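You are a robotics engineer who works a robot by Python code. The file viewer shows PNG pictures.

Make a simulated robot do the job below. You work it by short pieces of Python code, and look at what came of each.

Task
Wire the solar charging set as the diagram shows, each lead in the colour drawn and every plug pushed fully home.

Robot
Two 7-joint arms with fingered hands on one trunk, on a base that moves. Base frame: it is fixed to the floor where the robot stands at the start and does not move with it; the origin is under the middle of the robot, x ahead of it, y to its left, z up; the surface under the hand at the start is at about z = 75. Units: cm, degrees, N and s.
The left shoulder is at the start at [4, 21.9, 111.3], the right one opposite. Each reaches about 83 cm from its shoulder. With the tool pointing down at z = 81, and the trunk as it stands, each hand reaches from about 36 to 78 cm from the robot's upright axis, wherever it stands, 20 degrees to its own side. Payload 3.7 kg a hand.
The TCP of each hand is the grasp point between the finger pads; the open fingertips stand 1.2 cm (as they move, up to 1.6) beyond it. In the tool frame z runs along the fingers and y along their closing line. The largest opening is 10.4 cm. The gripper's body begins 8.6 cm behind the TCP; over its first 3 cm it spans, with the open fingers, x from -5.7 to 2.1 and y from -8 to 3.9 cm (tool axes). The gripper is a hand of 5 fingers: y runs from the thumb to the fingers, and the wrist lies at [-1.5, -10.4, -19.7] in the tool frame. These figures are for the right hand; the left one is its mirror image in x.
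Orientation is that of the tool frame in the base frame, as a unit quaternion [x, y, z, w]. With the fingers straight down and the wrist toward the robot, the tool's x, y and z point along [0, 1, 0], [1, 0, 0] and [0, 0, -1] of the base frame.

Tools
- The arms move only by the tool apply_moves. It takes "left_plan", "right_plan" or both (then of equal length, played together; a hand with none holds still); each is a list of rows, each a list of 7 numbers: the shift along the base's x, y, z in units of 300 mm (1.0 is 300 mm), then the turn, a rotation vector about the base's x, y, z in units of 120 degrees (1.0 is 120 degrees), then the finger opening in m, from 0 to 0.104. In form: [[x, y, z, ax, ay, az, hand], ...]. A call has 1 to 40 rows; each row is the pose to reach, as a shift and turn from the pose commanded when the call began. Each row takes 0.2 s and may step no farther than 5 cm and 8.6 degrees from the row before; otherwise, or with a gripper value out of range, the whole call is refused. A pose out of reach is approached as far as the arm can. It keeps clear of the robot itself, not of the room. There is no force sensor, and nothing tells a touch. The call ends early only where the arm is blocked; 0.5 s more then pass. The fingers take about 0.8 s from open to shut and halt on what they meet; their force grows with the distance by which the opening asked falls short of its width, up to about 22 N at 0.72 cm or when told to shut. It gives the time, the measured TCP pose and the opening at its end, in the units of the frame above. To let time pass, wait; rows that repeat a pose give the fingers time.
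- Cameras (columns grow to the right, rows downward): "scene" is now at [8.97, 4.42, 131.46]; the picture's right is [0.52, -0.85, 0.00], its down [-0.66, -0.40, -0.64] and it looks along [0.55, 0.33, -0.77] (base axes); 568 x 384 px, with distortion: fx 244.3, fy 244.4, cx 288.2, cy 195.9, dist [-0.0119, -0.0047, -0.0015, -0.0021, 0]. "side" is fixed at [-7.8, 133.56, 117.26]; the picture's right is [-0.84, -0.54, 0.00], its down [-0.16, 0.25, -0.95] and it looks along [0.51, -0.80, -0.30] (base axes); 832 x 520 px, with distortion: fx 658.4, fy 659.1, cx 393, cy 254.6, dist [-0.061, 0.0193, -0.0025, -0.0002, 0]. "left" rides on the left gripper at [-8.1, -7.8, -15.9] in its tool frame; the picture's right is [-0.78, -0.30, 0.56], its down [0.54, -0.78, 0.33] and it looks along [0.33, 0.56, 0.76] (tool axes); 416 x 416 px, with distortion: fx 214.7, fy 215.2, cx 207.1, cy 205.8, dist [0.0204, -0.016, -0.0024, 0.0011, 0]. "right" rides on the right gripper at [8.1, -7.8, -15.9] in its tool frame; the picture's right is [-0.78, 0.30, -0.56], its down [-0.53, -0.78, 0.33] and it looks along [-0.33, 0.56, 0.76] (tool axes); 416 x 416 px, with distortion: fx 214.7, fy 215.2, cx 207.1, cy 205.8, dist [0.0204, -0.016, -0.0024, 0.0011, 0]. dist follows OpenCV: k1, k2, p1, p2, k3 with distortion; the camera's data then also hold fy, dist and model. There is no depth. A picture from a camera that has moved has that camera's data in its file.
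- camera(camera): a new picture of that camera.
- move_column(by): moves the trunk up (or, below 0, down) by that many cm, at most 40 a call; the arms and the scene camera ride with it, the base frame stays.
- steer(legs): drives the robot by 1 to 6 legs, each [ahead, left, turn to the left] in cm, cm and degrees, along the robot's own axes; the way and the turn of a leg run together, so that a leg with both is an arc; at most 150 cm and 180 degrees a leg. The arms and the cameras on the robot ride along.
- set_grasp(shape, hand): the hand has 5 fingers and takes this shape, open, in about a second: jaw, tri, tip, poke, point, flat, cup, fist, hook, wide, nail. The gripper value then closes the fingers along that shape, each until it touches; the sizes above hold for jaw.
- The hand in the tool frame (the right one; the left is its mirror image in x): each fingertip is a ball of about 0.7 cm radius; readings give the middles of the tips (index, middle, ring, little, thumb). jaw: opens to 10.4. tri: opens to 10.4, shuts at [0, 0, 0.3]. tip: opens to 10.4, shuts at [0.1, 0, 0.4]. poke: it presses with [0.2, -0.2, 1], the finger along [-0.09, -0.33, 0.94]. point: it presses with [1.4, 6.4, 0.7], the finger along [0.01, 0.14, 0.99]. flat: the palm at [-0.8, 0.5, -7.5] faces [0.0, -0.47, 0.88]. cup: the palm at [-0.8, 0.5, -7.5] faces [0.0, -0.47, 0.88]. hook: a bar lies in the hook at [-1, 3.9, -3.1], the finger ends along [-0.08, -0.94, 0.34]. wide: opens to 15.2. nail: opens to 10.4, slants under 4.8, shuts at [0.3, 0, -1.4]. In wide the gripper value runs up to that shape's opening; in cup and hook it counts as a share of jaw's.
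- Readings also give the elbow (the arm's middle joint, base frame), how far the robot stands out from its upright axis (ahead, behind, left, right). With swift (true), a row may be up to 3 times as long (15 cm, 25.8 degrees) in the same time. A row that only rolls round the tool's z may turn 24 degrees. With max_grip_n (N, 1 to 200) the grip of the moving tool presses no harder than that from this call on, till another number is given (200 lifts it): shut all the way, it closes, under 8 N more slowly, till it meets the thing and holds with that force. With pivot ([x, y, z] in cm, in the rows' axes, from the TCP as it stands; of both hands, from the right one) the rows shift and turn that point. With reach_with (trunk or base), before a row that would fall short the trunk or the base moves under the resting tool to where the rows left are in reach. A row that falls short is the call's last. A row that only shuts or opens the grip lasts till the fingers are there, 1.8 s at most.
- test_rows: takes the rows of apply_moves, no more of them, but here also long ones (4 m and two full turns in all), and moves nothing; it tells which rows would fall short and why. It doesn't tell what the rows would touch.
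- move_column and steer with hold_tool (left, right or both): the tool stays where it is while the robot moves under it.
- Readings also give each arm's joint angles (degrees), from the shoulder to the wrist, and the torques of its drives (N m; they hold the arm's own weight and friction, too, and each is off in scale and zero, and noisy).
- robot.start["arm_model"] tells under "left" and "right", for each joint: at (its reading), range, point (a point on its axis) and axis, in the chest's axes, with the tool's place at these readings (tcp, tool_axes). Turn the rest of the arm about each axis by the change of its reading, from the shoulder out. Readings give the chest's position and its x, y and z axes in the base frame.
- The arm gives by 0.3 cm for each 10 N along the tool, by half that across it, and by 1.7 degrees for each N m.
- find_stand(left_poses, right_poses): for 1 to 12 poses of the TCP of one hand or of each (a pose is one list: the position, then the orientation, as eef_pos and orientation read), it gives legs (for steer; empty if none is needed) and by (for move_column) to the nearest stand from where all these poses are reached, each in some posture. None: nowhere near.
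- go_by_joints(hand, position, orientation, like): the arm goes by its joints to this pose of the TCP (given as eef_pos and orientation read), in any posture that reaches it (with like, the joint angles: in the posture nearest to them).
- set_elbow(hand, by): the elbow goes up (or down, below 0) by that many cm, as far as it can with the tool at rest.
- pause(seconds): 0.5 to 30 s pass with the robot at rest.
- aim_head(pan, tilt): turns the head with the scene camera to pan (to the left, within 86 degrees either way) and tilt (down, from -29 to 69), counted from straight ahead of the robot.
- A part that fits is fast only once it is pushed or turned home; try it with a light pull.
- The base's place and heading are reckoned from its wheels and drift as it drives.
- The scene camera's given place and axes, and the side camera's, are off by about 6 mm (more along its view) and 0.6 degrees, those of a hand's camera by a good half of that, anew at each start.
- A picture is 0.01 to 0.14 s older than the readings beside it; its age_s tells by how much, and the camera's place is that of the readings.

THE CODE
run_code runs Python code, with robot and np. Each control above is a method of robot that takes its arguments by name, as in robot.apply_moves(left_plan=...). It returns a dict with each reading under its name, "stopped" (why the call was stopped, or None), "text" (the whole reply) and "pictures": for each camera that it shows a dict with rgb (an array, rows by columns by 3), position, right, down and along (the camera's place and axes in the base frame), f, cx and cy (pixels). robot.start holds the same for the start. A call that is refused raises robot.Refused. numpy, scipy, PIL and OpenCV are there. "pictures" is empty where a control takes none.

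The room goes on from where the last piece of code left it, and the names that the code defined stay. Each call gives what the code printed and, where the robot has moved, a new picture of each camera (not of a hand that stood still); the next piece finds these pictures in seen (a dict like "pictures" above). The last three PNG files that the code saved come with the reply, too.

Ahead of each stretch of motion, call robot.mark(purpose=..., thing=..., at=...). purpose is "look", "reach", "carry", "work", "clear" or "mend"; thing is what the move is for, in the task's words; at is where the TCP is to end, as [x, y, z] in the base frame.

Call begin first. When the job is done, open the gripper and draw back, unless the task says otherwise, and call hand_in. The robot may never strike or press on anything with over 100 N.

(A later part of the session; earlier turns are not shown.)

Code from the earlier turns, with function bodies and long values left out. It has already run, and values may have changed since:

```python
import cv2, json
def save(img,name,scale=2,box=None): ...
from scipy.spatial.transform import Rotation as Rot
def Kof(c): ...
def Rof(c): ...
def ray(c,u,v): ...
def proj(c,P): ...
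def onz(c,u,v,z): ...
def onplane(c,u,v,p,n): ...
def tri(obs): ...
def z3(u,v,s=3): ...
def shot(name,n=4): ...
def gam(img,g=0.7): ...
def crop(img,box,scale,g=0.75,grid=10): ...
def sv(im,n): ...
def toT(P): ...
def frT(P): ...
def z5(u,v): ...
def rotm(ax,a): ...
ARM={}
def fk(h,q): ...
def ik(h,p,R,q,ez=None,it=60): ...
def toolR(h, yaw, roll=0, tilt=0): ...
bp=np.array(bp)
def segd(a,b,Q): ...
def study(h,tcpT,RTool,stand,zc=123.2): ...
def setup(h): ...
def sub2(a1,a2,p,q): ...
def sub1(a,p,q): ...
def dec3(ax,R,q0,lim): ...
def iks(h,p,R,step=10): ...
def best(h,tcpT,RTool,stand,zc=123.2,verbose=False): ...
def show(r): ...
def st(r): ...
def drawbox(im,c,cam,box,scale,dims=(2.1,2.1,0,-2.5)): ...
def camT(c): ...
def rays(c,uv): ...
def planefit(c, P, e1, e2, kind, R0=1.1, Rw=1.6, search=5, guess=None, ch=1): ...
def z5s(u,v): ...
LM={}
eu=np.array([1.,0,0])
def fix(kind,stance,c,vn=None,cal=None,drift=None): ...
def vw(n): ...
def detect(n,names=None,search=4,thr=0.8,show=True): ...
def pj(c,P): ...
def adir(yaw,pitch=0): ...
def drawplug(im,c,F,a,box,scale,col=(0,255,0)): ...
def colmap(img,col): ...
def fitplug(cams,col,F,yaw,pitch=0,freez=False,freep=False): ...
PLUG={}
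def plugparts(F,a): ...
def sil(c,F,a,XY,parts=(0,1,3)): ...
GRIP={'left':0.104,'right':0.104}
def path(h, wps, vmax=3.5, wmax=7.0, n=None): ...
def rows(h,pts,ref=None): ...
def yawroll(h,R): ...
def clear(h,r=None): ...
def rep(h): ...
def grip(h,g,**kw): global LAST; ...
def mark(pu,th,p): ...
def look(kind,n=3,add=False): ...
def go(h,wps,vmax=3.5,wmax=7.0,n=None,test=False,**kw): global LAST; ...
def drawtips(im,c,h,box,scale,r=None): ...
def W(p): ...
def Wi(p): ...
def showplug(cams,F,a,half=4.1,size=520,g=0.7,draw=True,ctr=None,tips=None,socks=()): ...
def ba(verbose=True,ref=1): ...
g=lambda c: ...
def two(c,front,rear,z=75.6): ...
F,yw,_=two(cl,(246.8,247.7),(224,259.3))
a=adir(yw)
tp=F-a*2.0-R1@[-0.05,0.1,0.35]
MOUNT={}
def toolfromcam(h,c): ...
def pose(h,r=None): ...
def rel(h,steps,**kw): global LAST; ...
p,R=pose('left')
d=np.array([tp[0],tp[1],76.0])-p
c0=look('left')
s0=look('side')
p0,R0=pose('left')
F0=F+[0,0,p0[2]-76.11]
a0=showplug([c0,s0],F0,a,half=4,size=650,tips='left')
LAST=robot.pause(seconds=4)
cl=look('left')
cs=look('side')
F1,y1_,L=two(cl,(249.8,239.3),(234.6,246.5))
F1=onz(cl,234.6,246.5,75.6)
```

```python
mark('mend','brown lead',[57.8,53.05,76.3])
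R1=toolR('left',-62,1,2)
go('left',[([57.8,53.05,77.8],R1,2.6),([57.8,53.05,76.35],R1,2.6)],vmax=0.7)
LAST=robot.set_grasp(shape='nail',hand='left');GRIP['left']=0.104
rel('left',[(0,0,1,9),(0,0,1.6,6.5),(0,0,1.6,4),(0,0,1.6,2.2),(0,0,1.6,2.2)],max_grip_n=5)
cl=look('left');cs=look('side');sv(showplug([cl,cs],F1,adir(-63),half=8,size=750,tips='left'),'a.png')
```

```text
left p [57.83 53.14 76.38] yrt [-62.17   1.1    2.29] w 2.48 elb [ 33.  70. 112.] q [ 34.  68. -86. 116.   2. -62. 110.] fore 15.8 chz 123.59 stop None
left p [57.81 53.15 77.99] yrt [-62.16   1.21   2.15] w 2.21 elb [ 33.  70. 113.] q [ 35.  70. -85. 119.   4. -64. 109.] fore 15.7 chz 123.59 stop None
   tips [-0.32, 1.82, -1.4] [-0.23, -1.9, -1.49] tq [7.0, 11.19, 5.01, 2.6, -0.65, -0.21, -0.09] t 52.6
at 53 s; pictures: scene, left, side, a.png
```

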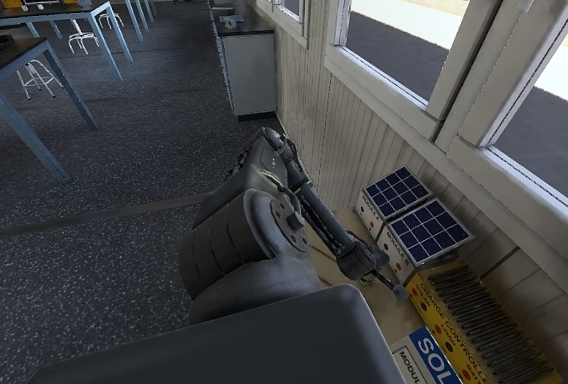

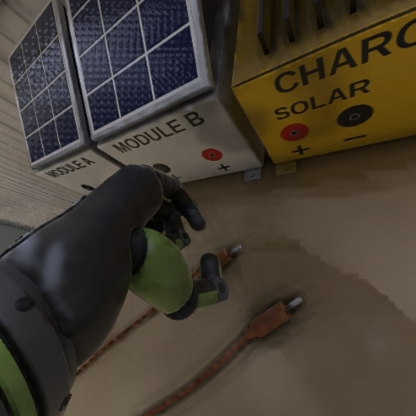

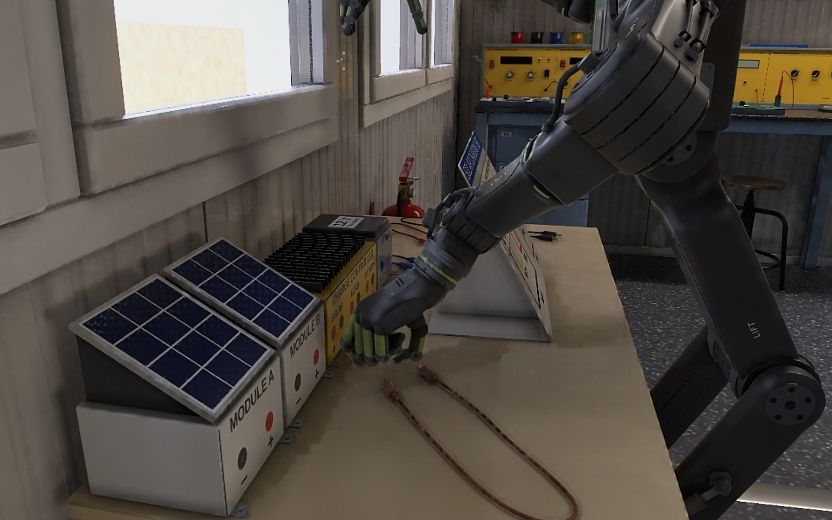

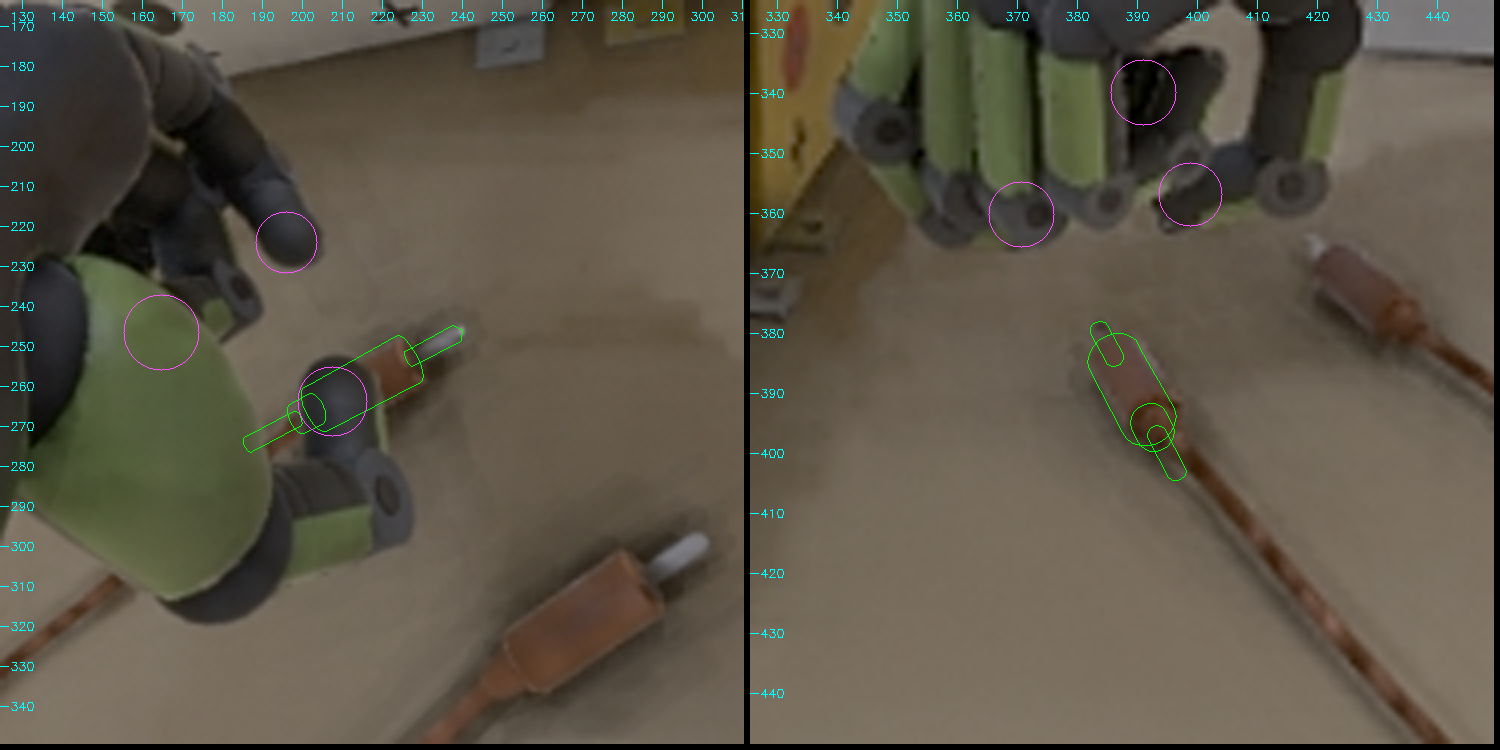

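```python
def pinch(h): return np.array([-0.28 if h=='left' else 0.28,0.1,-1.45])
F=np.array([57.75,52.5,75.6]);yw=-61.5;a=adir(yw)
R1=toolR('left',yw,0,2);tp=F-a*1.9-R1@pinch('left');tp[2]=74.55
mark('reach','brown lead',tp)
go('left',[(tp+[0,0,1.8],R1),(tp,R1)],vmax=1.0);print(tp,LAST['left_joint torques'])
c0=look('left');s0=look('side');a0=showplug([c0,s0],F,a,half=5,size=650,tips='left')
rel('left',[(0,0,-.3)])
cl=look('left');cs=look('side');sv(np.vstack([a0,showplug([cl,cs],F,a,half=5,size=650,tips='left')]),'a.png')
```

```text
left p [56.65 54.31 74.57] yrt [-61.58  -0.12   1.93] w 2.23 elb [ 33.  70. 112.] q [ 35.  69. -89. 114.   1. -60. 112.] fore 17.0 chz 123.13 stop None
[56.65 54.32 74.55] [7.26, 11.52, 4.89, 2.69, -0.49, -0.27, -0.12]
left p [56.81 54.2  74.3 ] yrt [-61.69  -0.1    1.93] w 2.23 elb [ 33.  70. 113.] q [ 34.  69. -89. 113.   1. -59. 113.] fore 16.9 chz 123.13 stop None
   tips [-0.32, 1.82, -1.4] [-0.23, -1.9, -1.49] tq [6.25, 10.55, 4.77, 2.28, -0.69, -0.22, -0.01] t 55.0
at 55 s; pictures: scene, left, side, a.png
```

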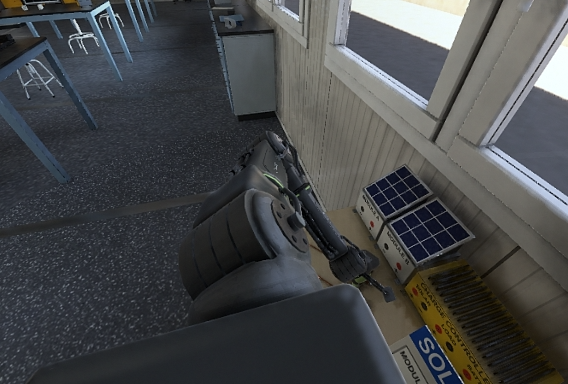

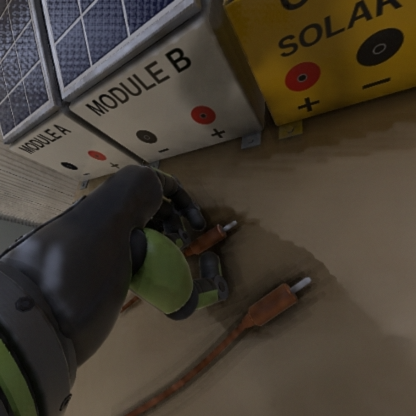

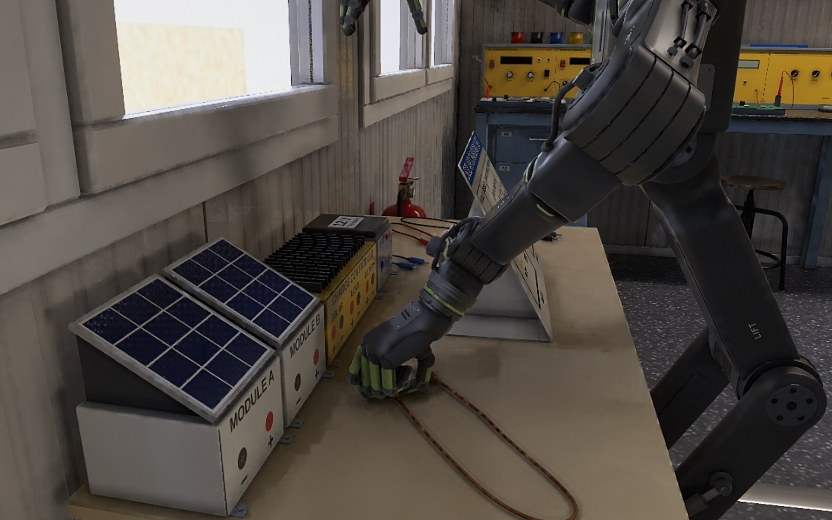

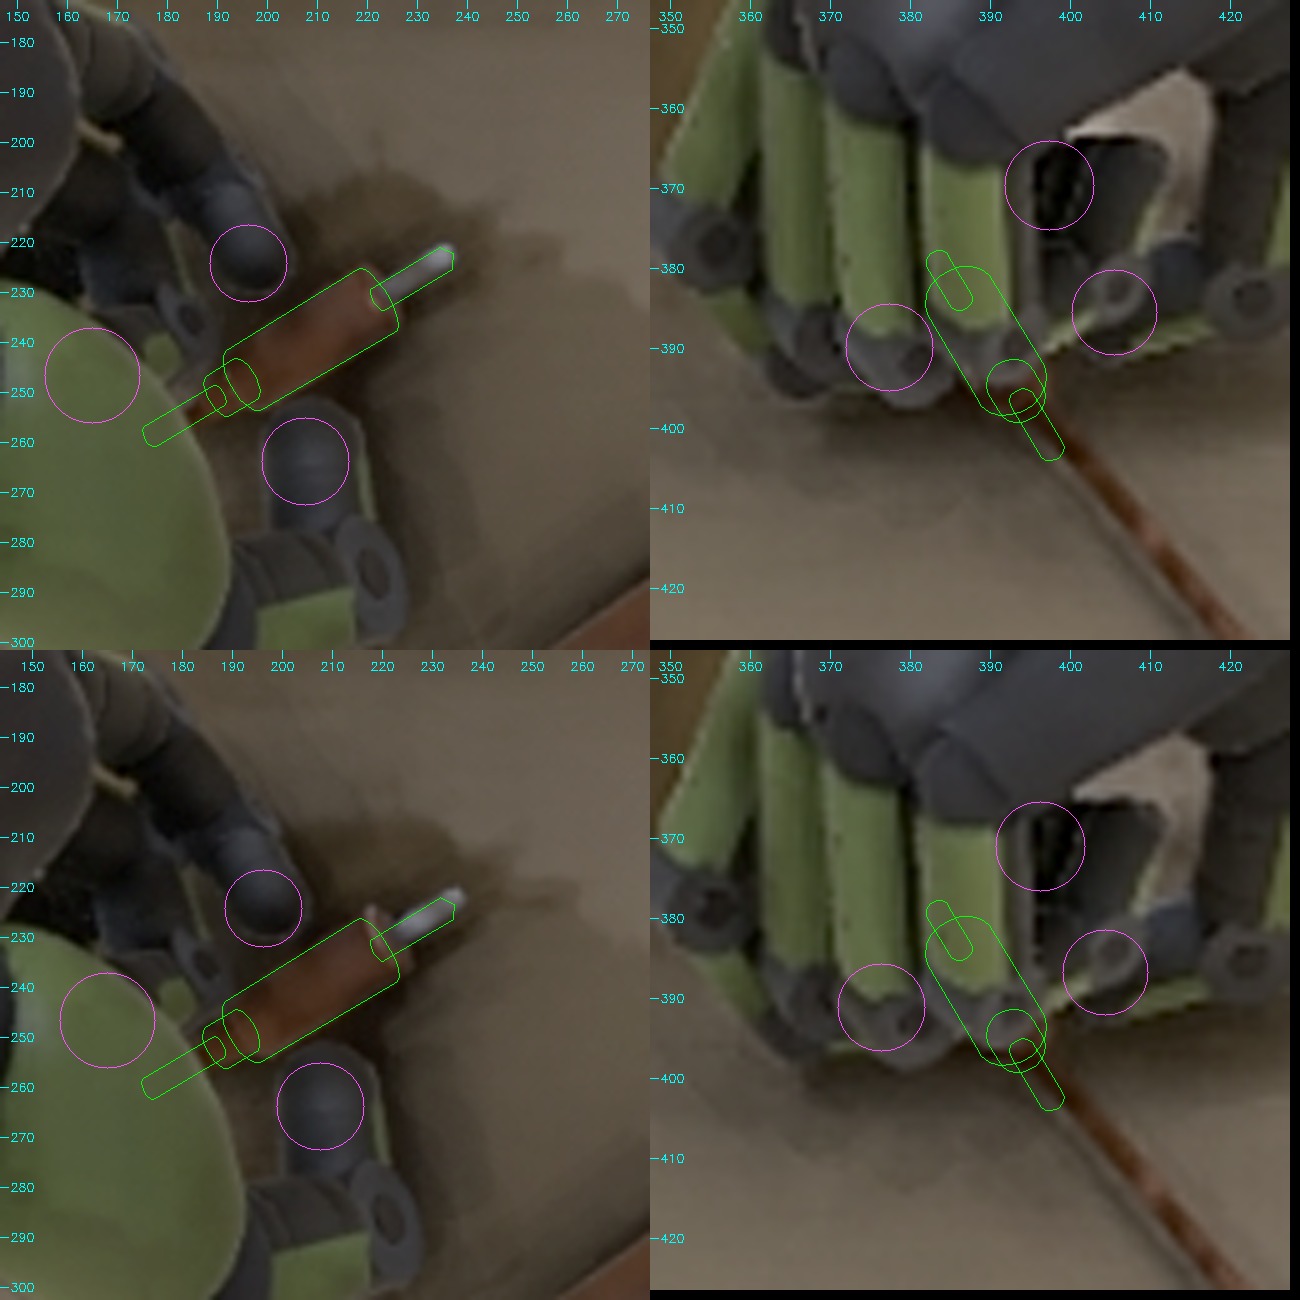

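```python
rel('left',[(0,0,-.12)])
rel('left',[(0,0,0,0.0)],max_grip_n=5)
c0=look('left');s0=look('side');a0=showplug([c0,s0],F,a,half=4,size=650,tips='left')
mark('carry','brown lead',[62,26,79])
rel('left',[(0,0,.6),(0,0,1.4),(0,0,2.2),(0,0,3)])
cl=look('left');cs=look('side');sv(np.vstack([a0,showplug([cl,cs],F+[0,0,2.8],a,half=4,size=650,tips='left')]),'a.png')
```

```text
left p [56.68 54.29 74.13] yrt [-61.68   0.02   1.96] w 2.21 elb [ 33.  70. 112.] q [ 34.  69. -89. 113.   1. -59. 113.] fore 17.0 chz 123.14 stop None
   tips [-0.32, 1.82, -1.4] [-0.23, -1.9, -1.49] tq [5.53, 10.59, 4.05, 2.31, -0.34, -0.13, -0.08] t 55.5
left p [56.62 54.31 74.08] yrt [-61.65  -0.06   1.94] w 1.09 elb [ 33.  70. 112.] q [ 34.  69. -89. 113.   1. -59. 113.] fore 17.0 chz 123.13 stop None
   tips [-0.39, 1.02, -1.47] [-0.36, -1.25, -1.55] tq [6.05, 10.22, 4.03, 2.33, -0.58, -0.14, -0.05] t 56.6
left p [56.6  54.16 77.19] yrt [-61.68  -0.06   2.  ] w 0.78 elb [ 32.  71. 114.] q [ 36.  72. -87. 118.   4. -62. 110.] fore 16.8 chz 123.13 stop None
   tips [-0.36, 0.99, -1.39] [-0.23, -1.23, -1.56] tq [6.99, 10.59, 5.09, 2.44, -0.56, -0.23, -0.1] t 57.8
at 58 s; pictures: scene, left, side, a.png
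```

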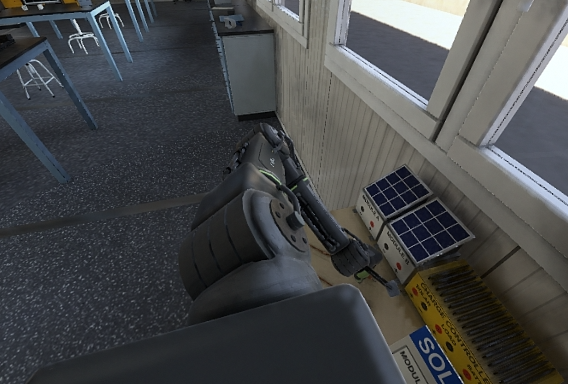

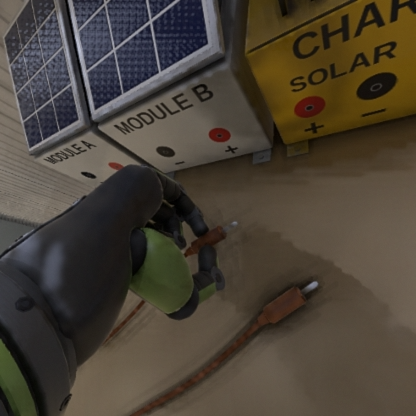

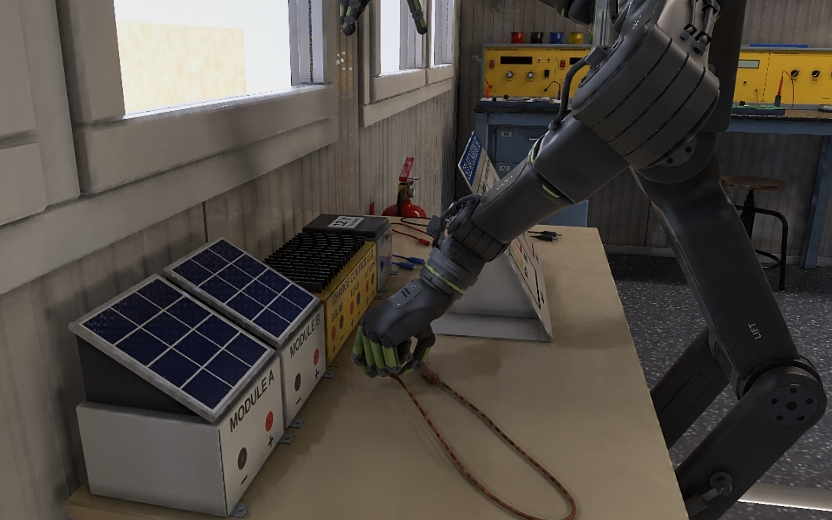

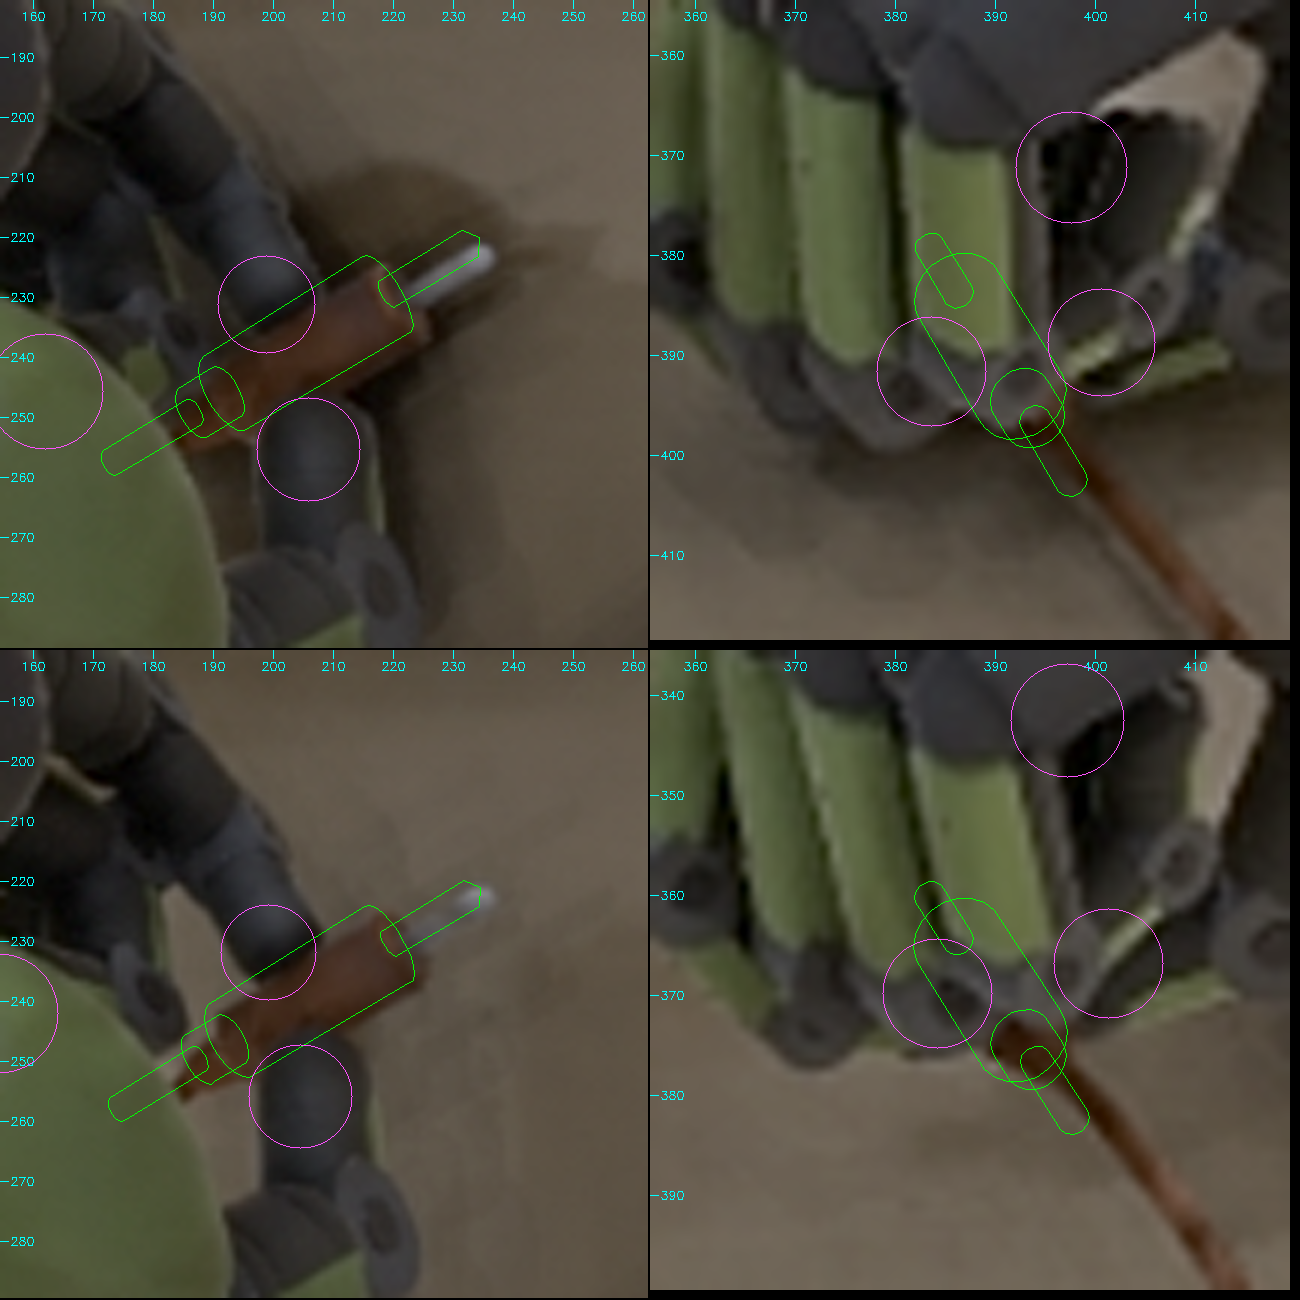

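```python
c0=cl
LAST=robot.pause(seconds=4);print(LAST['left_fingertips'][0],LAST['left_fingertips'][4],LAST['left_width'])
cl=look('left')
box=(175,205,250,270)
sv(np.hstack([crop(c0['rgb'],box,10),crop(cl['rgb'],box,10)]),'a.png')
```

```text
[-0.36, 0.99, -1.39] [-0.23, -1.23, -1.56] 0.78
at 62 s; pictures: scene, side, a.png
```

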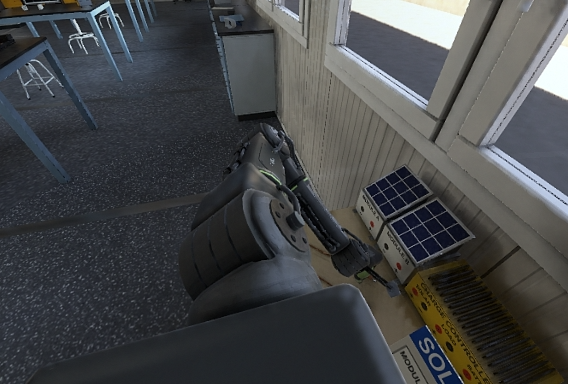

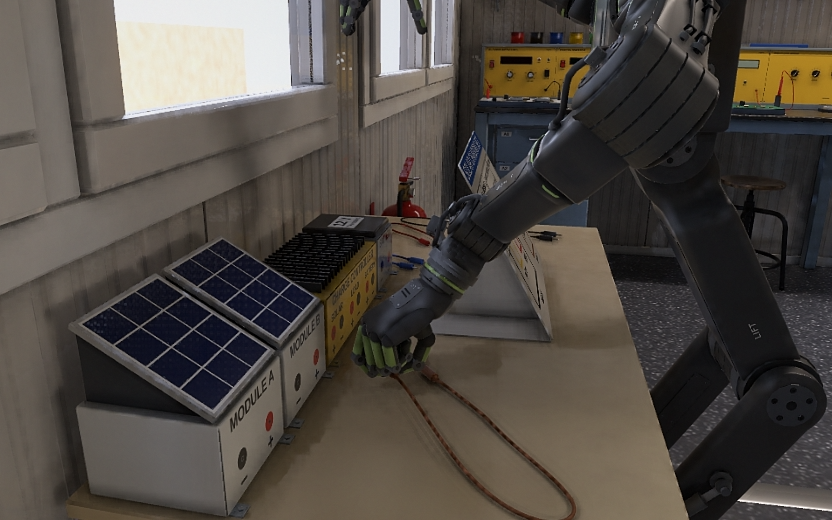

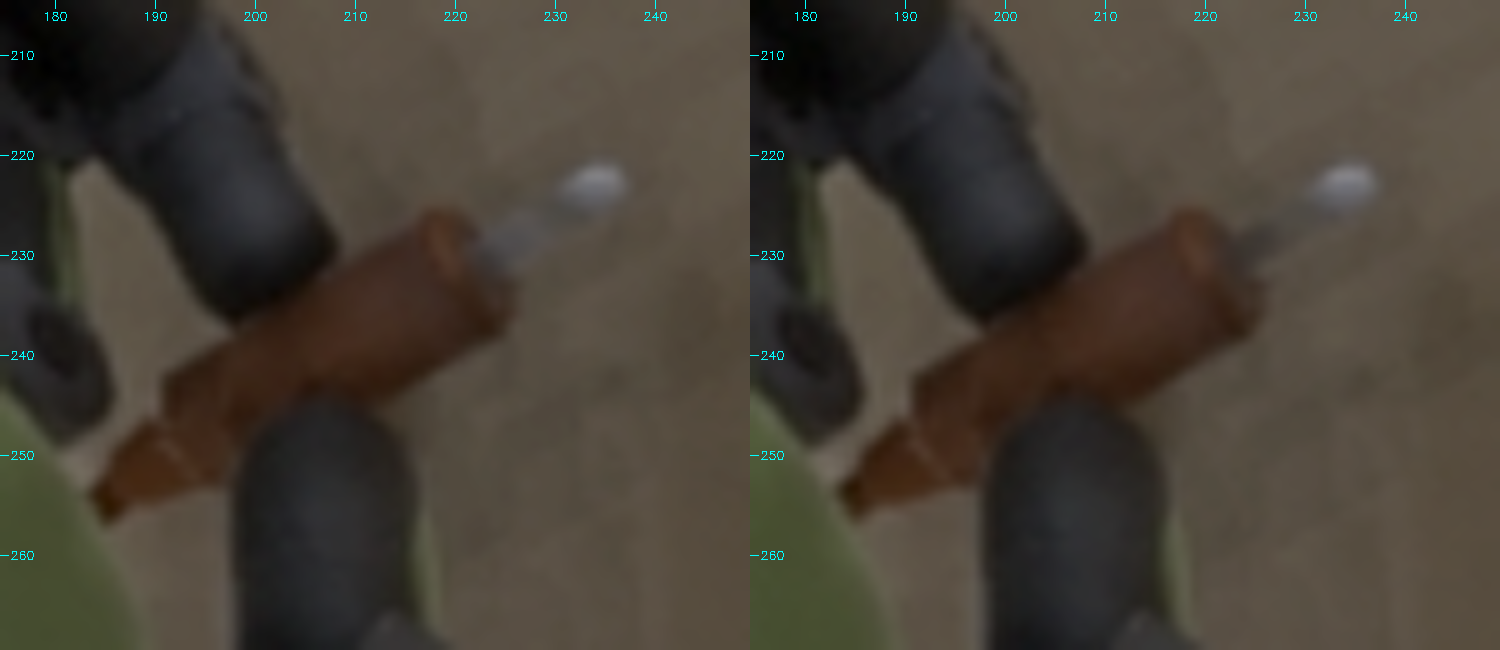

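```python
def go2(plans,vmax=3.5,wmax=7.0,test=False,**kw):
    global LAST
    N=max(len(path(h,w,vmax,wmax)) for h,w in plans.items())
    args={h+'_plan':rows(h,path(h,w,vmax,wmax,N)) for h,w in plans.items()}
    t=robot.test_rows(**args)['text']
    if test or not t.startswith('every row is in reach'): print('NOT MOVED',N,t[:700]);return None
    LAST=robot.apply_moves(**args,**kw)
    for h in plans: GRIP[h]=args[h+'_plan'][-1][6];rep(h)
    return LAST
def at(h,P,R,g=None): return (np.array(P,float)-R@pinch(h),R,g)
RL=toolR('left',0,-28,2)
mark('carry','brown lead',[61,43,80])
LAST=robot.set_grasp(shape='nail',hand='right');GRIP['right']=0.104
go2({'left':[at('left',[58,51,81],toolR('left',-42,-8,2)),at('left',[60.5,42,80.5],RL)],'right':[([64,2,110],toolR('right',135),6),([63,-12,97],toolR('right',172),2.2)]},vmax=3.5,wmax=6.0)
cl=look('left');cs=look('side');p,R=pose('left');P=p+R@pinch('left')
sv(showplug([cl,cs],P+eu*1.95,eu,half=5,size=750,socks=['S-','S+']),'a.png')
```

```text
NOT MOVED 16 right hand would fall short: row 10, 11, 12, 13, 14, 15, 16 (row 10: joint 7 at its end (1 is at the shoulder); short by 2.4 cm and 5.0 degrees; another posture of the arm reaches the last pose; with reach_with the robot looks for a place from which the rows are in reach)
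left fingertips at the last pose, as now bent (base frame): [[40.6, 62.3, 80.1], [39.0, 62.5, 84.4], [37.5, 62.0, 85.1], [36.3, 61.7, 85.6], [41.3, 60.4, 81.2]]
right fingertips at the last pose, as now bent (base frame): [[61.6, 17.6, 96.6], [64.0, 11.8, 101.5], [65.6, 11.9, 102.1], [66.9, 12.0, 102.6], [64.4, 6.2, 96.7]]
at 63 s; pictures: scene, side, a.png
```

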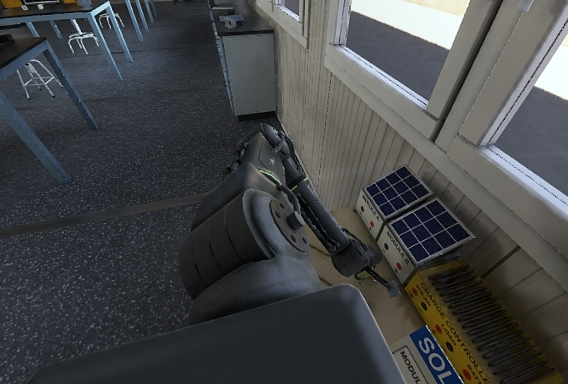

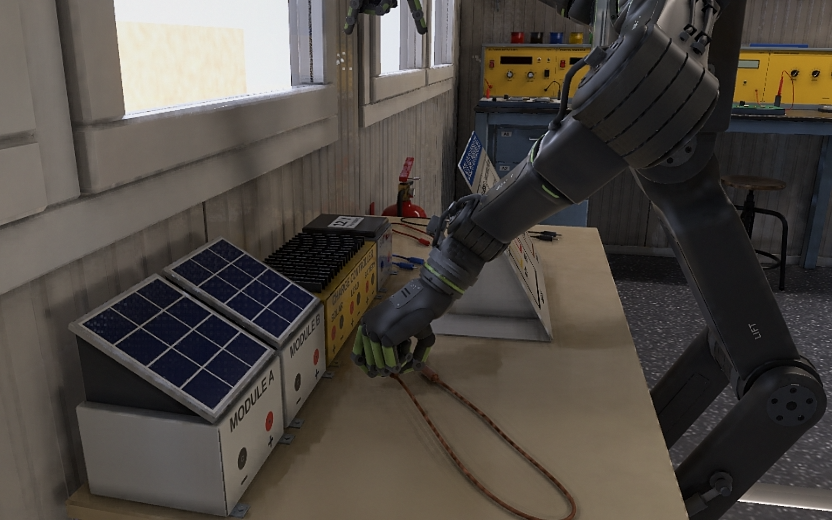

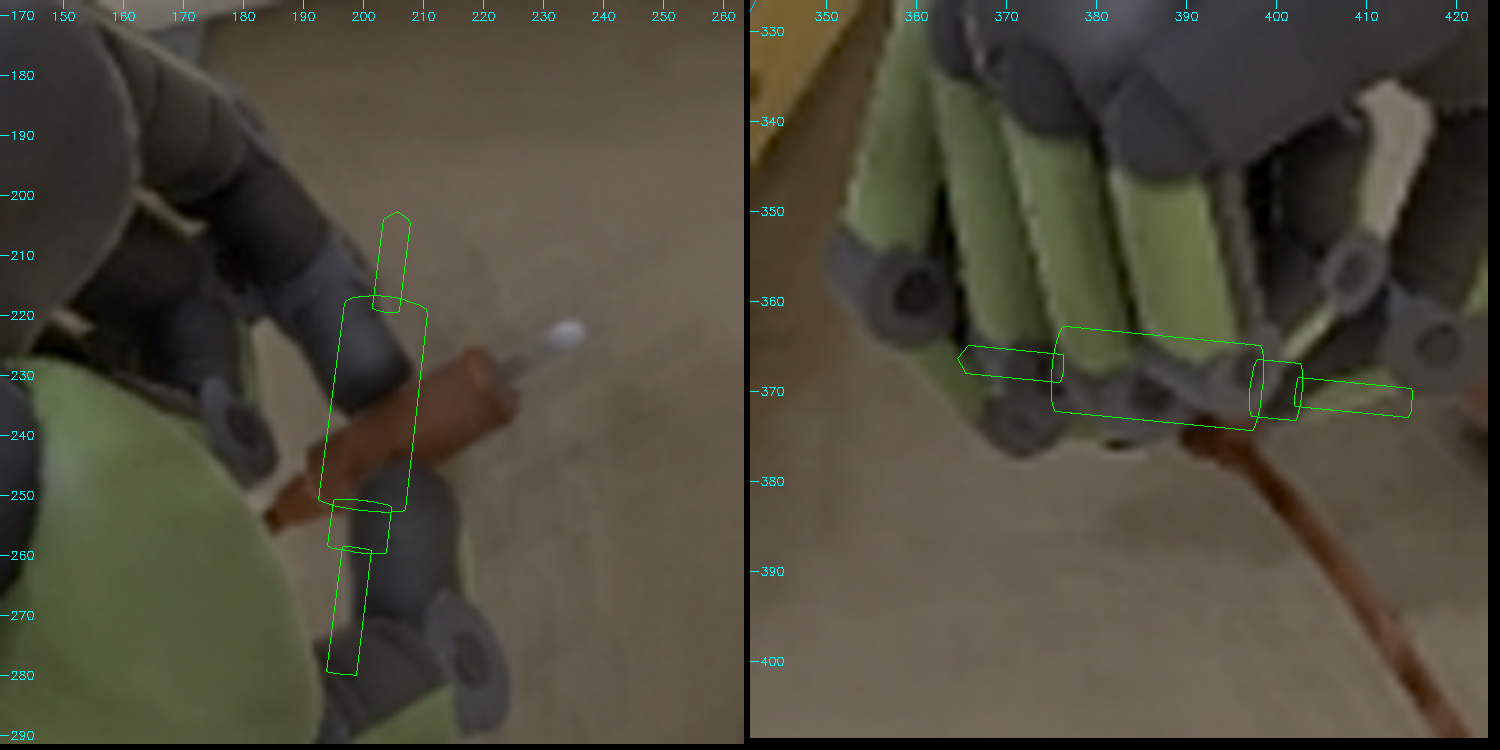

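```python
def chest():
    c=np.mean([toT(LAST['chest position'])],0);x,y,hd=LAST['robot x, y, heading'];return c,Rot.from_euler('z',hd-21.6,degrees=True).as_matrix()
def sols(h,p,R):
    c,Rb=chest();out=[]
    for q in iks(h,Rb.T@(np.array(p)-c),Rb.T@R,step=5):
        P=fk(h,q)[2]@Rb.T+c;lim=ARM[h]['lim'];out.append((q,P[3],segd(P[3],P[5],bp),np.minimum(q-lim[:,0],lim[:,1]-q).min()))
    return out
def near(h,p,R,like): return min(sols(h,p,R),key=lambda s:np.abs(s[0]-like).sum())
def fkw(h,q):
    c,Rb=chest();t,R,P,X=fk(h,q);return Rb@t+c,Rb@R,P@Rb.T+c
def sweep(h,q0,q1,n=10):
    for s in np.linspace(0,1,n+1):
        q=np.array(q0)*(1-s)+np.array(q1)*s;t,R,P=fkw(h,q);cam=t+R@MOUNT[h][0]
        print(round(s,1),'tcp',t.round(0),'yrt',yawroll(h,R).round(0),'cam',cam.round(0),'wrist',P[5].round(0),'elb',P[3].round(0),'fore',round(segd(P[3],P[5],bp),1))
pR,RR=np.array([63,-12,97.]),toolR('right',172)
s=near('right',pR,RR,[80,50,-120,85,-50,45,100]);print(s)
sweep('right',LAST['right_joint angles'],s[0])
```

```text
(array([ 105.21,   74.28, -120.39,  100.43,  -52.17,   57.38,  107.57]), array([ 36.74, -32.77, 124.82]), np.float64(23.871227355351767), np.float64(26.60746447686975))
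0.0 tcp [ 64.  23. 120.] yrt [90. -0.  0.] cam [ 57.  31. 136.] wrist [ 54.  21. 140.] elb [ 55.  -8. 136.] fore 34.5
0.1 tcp [ 66.  20. 119.] yrt [68.  9. 12.] cam [ 63.  26. 137.] wrist [ 58.  18. 139.] elb [ 54. -11. 135.] fore 33.8
0.2 tcp [ 68.  18. 117.] yrt [42. 22. 18.] cam [ 69.  20. 136.] wrist [ 61.  14. 137.] elb [ 54. -15. 134.] fore 33.1
0.3 tcp [ 70.  14. 115.] yrt [13. 35. 18.] cam [ 73.  12. 134.] wrist [ 63.  10. 136.] elb [ 53. -18. 133.] fore 32.3
0.4 tcp [ 72.  10. 113.] yrt [-14.  45.  10.] cam [ 75.   3. 131.] wrist [ 65.   5. 133.] elb [ 51. -21. 132.] fore 31.2
0.5 tcp [ 73.   6. 110.] yrt [-41.  49.  -1.] cam [ 75.  -5. 126.] wrist [ 67.   1. 131.] elb [ 49. -23. 131.] fore 29.9
0.6 tcp [ 73.   1. 107.] yrt [-68.  46. -12.] cam [ 71. -12. 122.] wrist [ 67.  -4. 129.] elb [ 47. -26. 130.] fore 28.5
0.7 tcp [ 71.  -3. 105.] yrt [-98.  36. -20.] cam [ 66. -16. 118.] wrist [ 67.  -9. 126.] elb [ 45. -28. 128.] fore 27.1
0.8 tcp [ 69.  -7. 102.] yrt [-130.   21.  -21.] cam [ 61. -19. 115.] wrist [ 67. -14. 123.] elb [ 43. -30. 127.] fore 25.7
0.9 tcp [ 66. -10.  99.] yrt [-161.    8.  -14.] cam [ 57. -19. 113.] wrist [ 65. -18. 120.] elb [ 40. -31. 126.] fore 24.6
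1.0 tcp [ 63. -12.  97.] yrt [172.  -0.  -0.] cam [ 54. -19. 113.] wrist [ 63. -23. 117.] elb [ 37. -33. 125.] fore 23.9
at 63 s; pictures: none, as the robot has not moved
```

```python
def rows(h,pts,ref=None):
    p0,R0=pose(h) if ref is None else ref;out=[];prev=np.zeros(3)
    for p,R,g in pts:
        v=Rot.from_matrix(R@R0.T).as_rotvec(degrees=True);n=np.linalg.norm(v)
        if n>1e-6:
            v2=v*(n-360)/n
            if np.linalg.norm(v2-prev)<np.linalg.norm(v-prev): v=v2
        prev=v;out.append([*map(float,frT(p-p0)/30),*map(float,frT(v)/120),float(np.clip(g/100,0,.104))])
    return out
q0=np.array(LAST['right_joint angles']);wr=[]
for t in np.linspace(0,1,9)[1:]:
    p,R,_=fkw('right',q0*(1-t)+s[0]*t);wr.append((p+[-8*np.sin(np.pi*t),0,2*np.sin(np.pi*t)],R,max(2.2,10.4-20*t)))
wr[-1]=(pR,RR,2.2)
wl=[at('left',[58,51,81],toolR('left',-42,-8,2)),at('left',[60.5,42,80.5],RL)]
print(len(path('right',wr,4,8.0)))
if go2({'left':wl,'right':wr},vmax=4,wmax=8.0):
    cl=look('left');cs=look('side');p,R=pose('left');P=p+R@pinch('left')
    sv(showplug([cl,cs],P+eu*1.95,eu,half=5,size=750,socks=['S-','S+']),'a.png')
```

```text
38
left p [60.35 41.37 79.2 ] yrt [  1.19 -28.12   1.41] w 0.79 elb [ 40.  64. 107.] q [ 40.  50. -69. 109.  49. -89. 147.] fore 10.2 chz 123.05 stop None
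right p [ 63.1  -12.05  97.08] yrt [171.98   0.04   0.  ] w 2.17 elb [ 36. -33. 121.] q [ 78.  76. -87. 100. -60.  64. 112.] fore 23.9 chz 123.05 stop None
at 72 s; pictures: scene, right, left, side, a.png
```

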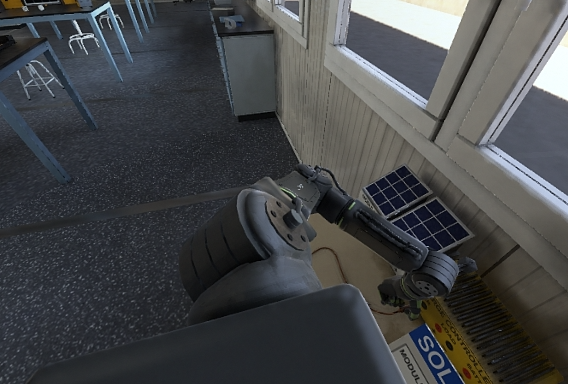

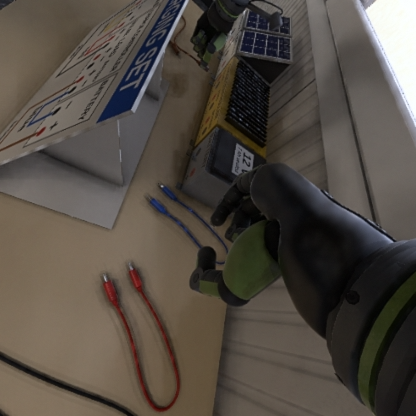

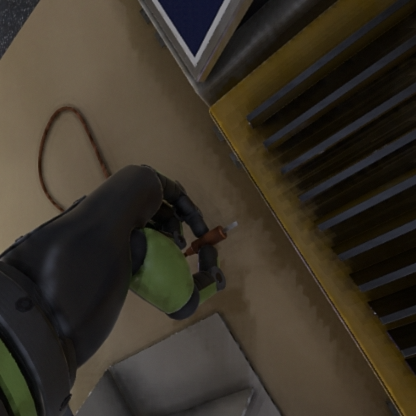

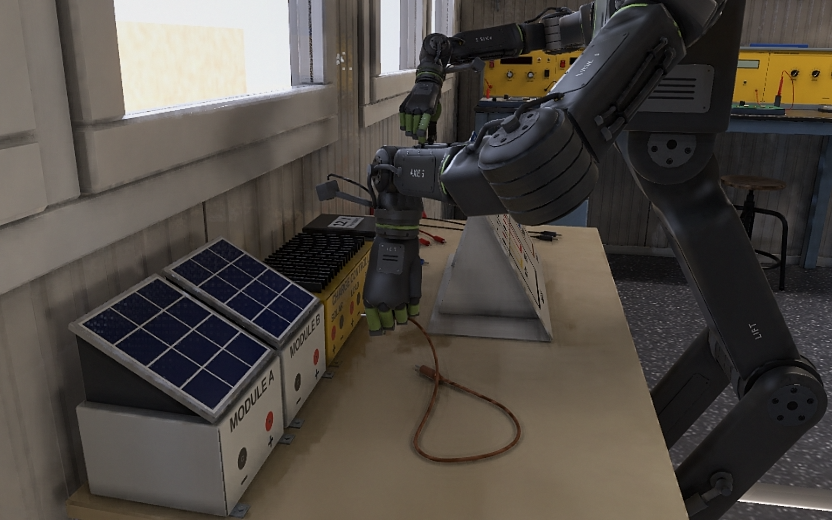

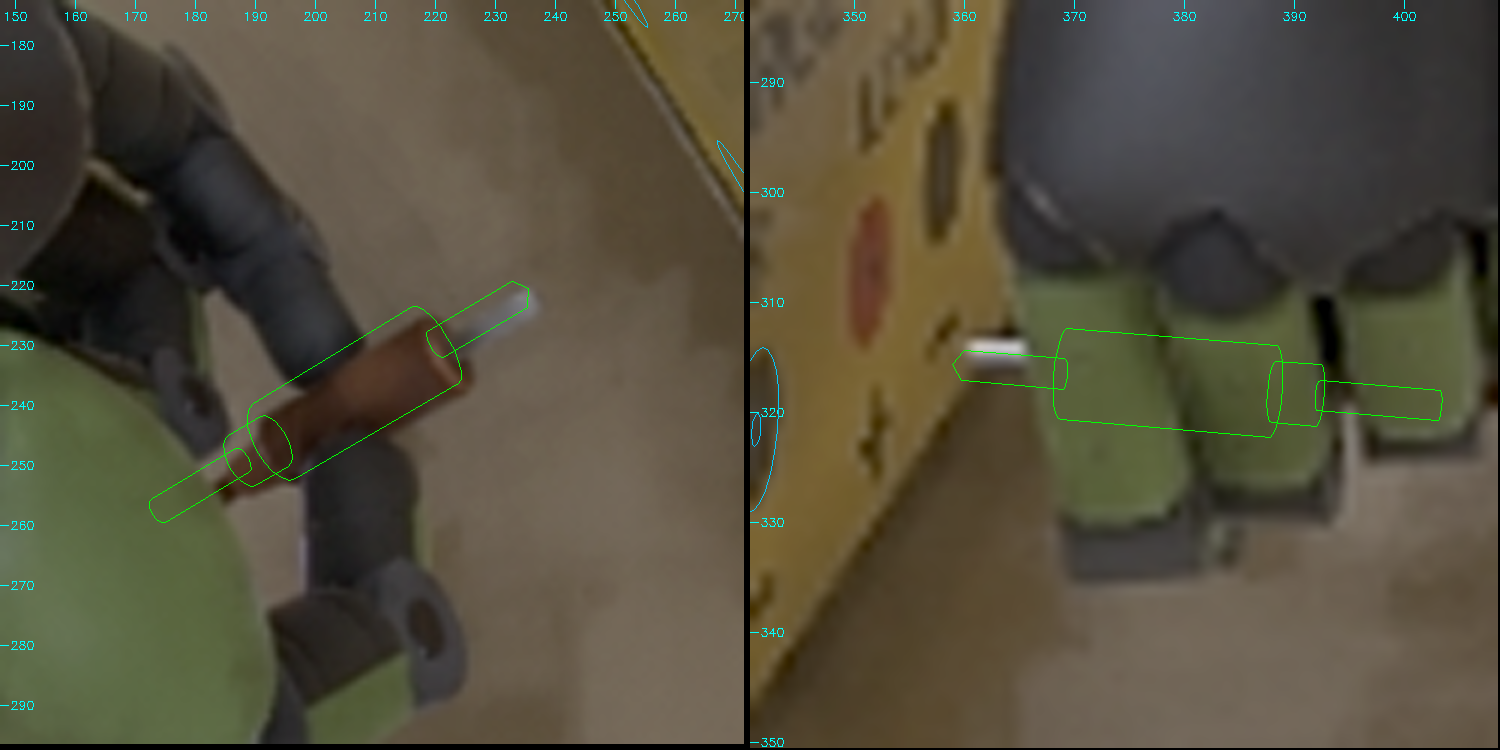

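```python
bp=[]
for s_ in np.linspace(0,1,40):
    for w in np.linspace(0,1,60):
        b=np.array([36.3,33.8,75.3])*(1-w)+np.array([37.7,-8.1,75.3])*w;t=np.array([51.3,34.1,101.6])*(1-w)+np.array([52.7,-7.7,101.6])*w
        bp.append(b*(1-s_)+t*s_)
bp=np.array(bp)
for k in ('C+','T+'):
    for roll in (-15,-28,-40):
        p,R,_=at('left',LM[k]+[-4.2,0,0],toolR('left',0,roll,2));print(k,roll,'wrist',p+R@ARM['left']['wT'])
        for q,e,f,m in sorted([s_ for s_ in sols('left',p,R) if s_[0][5]<0 and s_[0][0]>0 and s_[2]>4.5 and s_[0][2]<0],key=lambda s:s[1][2])[::2]: print('    ',q.round(0),e.round(0),round(f,1))
sv(crop(cs['rgb'],(300,0,720,260),4,0.6,20),'a.png')
```

```text
C+ -15 wrist [60.26 20.52 99.26]
     [  55.   16.  -91.   89.   50. -101.  167.] [ 52.  48. 106.] 4.6
     [  62.   15. -100.   89.   57.  -95.  171.] [ 53.  48. 108.] 6.0
C+ -28 wrist [60.26 25.23 99.98]
     [ 47.  23. -79.  95.  46. -94. 160.] [ 48.  52. 103.] 4.5
     [ 55.  24. -89.  95.  53. -88. 165.] [ 50.  52. 106.] 5.4
     [ 63.  24. -99.  95.  59. -82. 169.] [ 52.  52. 109.] 6.4
C+ -40 wrist [60.26 29.62 99.68]
     [ 29.  23. -53.  98.  37. -94. 143.] [41. 52. 98.] 4.7
     [ 36.  27. -63.  98.  44. -89. 149.] [ 44.  54. 100.] 5.2
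     [ 43.  30. -74.  98.  49. -83. 155.] [ 46.  55. 103.] 5.7
     [ 52.  31. -85.  98.  55. -77. 160.] [ 48.  56. 106.] 6.3
     [ 60.  31. -96.  98.  60. -70. 164.] [ 50.  56. 109.] 6.8
     [  68.   29. -107.   98.   64.  -63.  168.] [ 52.  55. 112.] 7.3
     [  76.   27. -117.   98.   69.  -56.  172.] [ 54.  54. 115.] 7.8
T+ -15 wrist [60.19  3.37 99.27]
     [  61.  -17. -100.   55.   61.  -95.  168.] [ 52.  30. 108.] 4.7
     [  65.  -18. -108.   55.   70.  -90.  170.] [ 53.  30. 110.] 5.6
     [  70.  -19. -115.   55.   79.  -86.  172.] [ 53.  29. 112.] 6.1
T+ -28 wrist [60.19  8.08 99.98]
     [ 59.  -6. -95.  68.  58. -87. 170.] [ 53.  36. 107.] 4.8
T+ -40 wrist [60.19 12.47 99.68]
     [ 58.   2. -94.  77.  59. -76. 170.] [ 53.  40. 106.] 4.6
at 72 s; pictures: a.png
```

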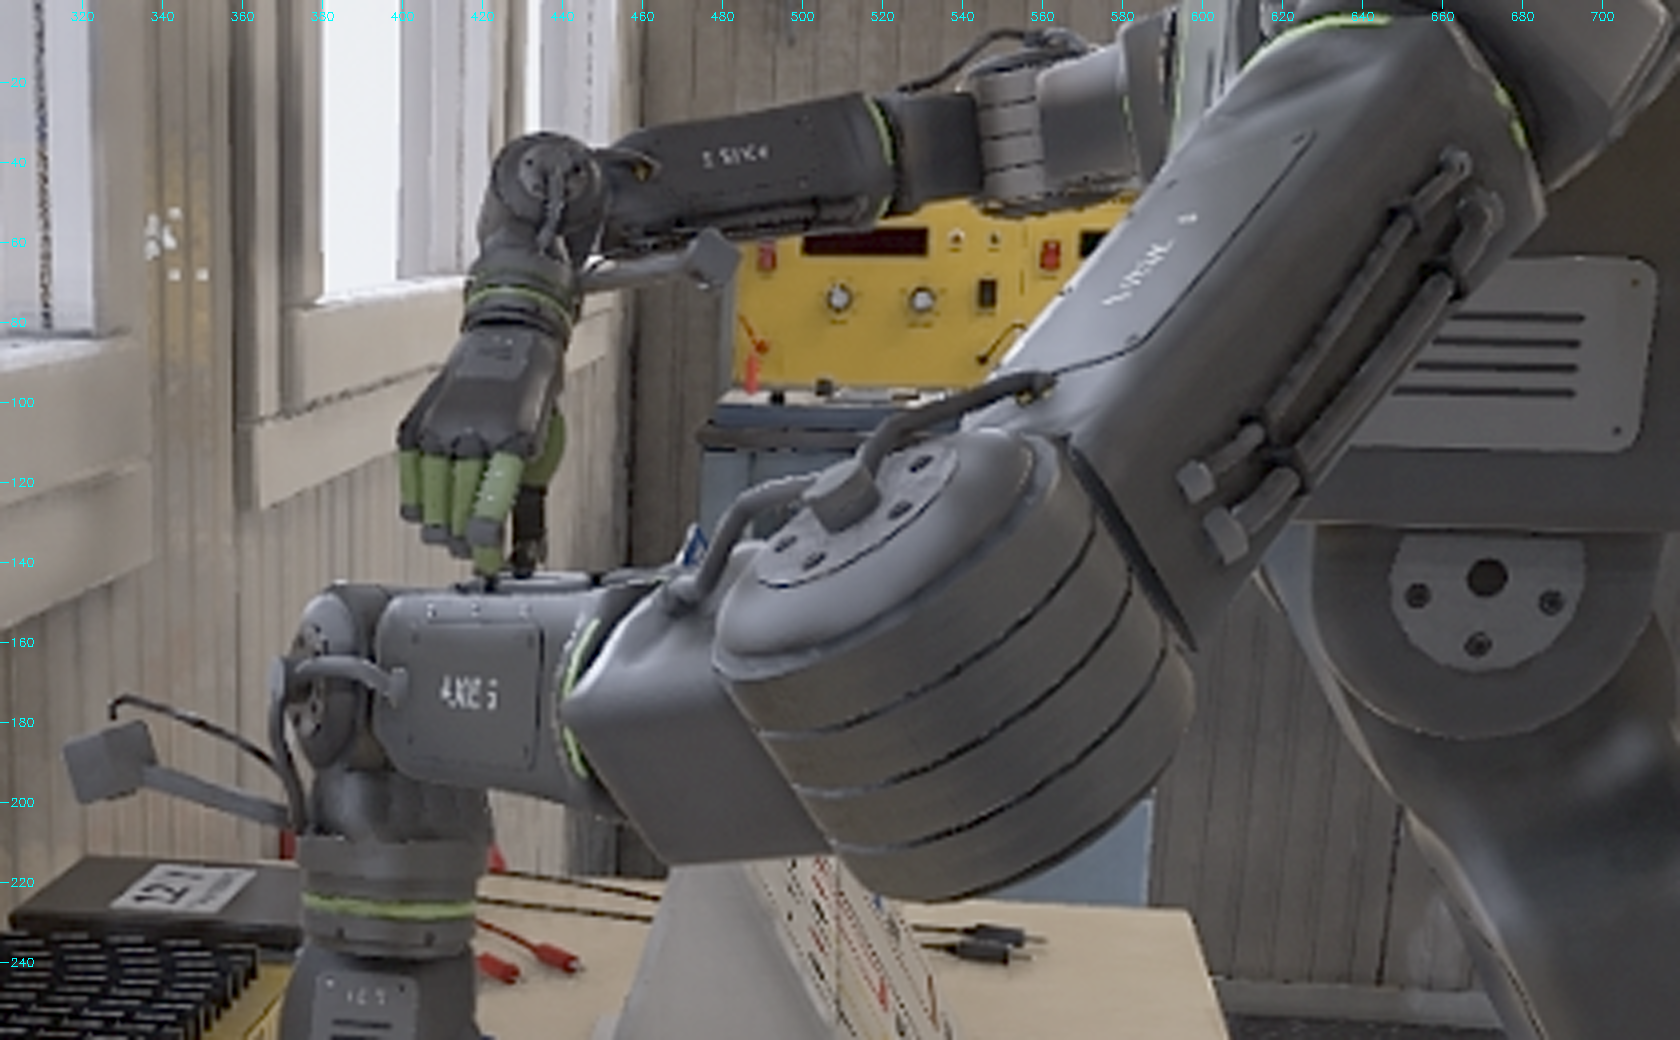

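```python
print('pin tip',tri([(cl,236.6,222.2),(cs,360.2,314.3)]),'pinch',P)
def ortho(c,z,u0,u1,v0,v1,res=0.04):
    U,V=np.meshgrid(np.arange(u1,u0,-res),np.arange(v1,v0,-res),indexing='ij');uv=pj(c,np.c_[U.ravel(),V.ravel(),np.full(U.size,z)]).astype(np.float32)
    im=cv2.remap(gam(c['rgb'],.55),uv[:,0].reshape(U.shape),uv[:,1].reshape(U.shape),cv2.INTER_CUBIC)
    for v in np.arange(np.ceil(v0),v1):
        X=int((v1-v)/res);cv2.line(im,(X,0),(X,8),(0,255,255),1);cv2.putText(im,str(int(v)),(X-8,20),0,.35,(0,255,255),1)
    for u in np.arange(np.ceil(u0),u1):
        Y=int((u1-u)/res);cv2.line(im,(0,Y),(8,Y),(0,255,255),1);cv2.putText(im,str(int(u)),(10,Y+4),0,.35,(0,255,255),1)
    return im
sv(np.vstack([ortho(c,86.0,65,72,17,51,0.025) for c in (cl,vw('left3'),vw('left5'),vw('left1'),vw('v1_right'))]),'a.png')
```

```text
pin tip (array([63.98, 41.98, 80.56]), array([0.09, 0.09])) pinch [60.59 42.15 80.44]
at 72 s; pictures: a.png
```

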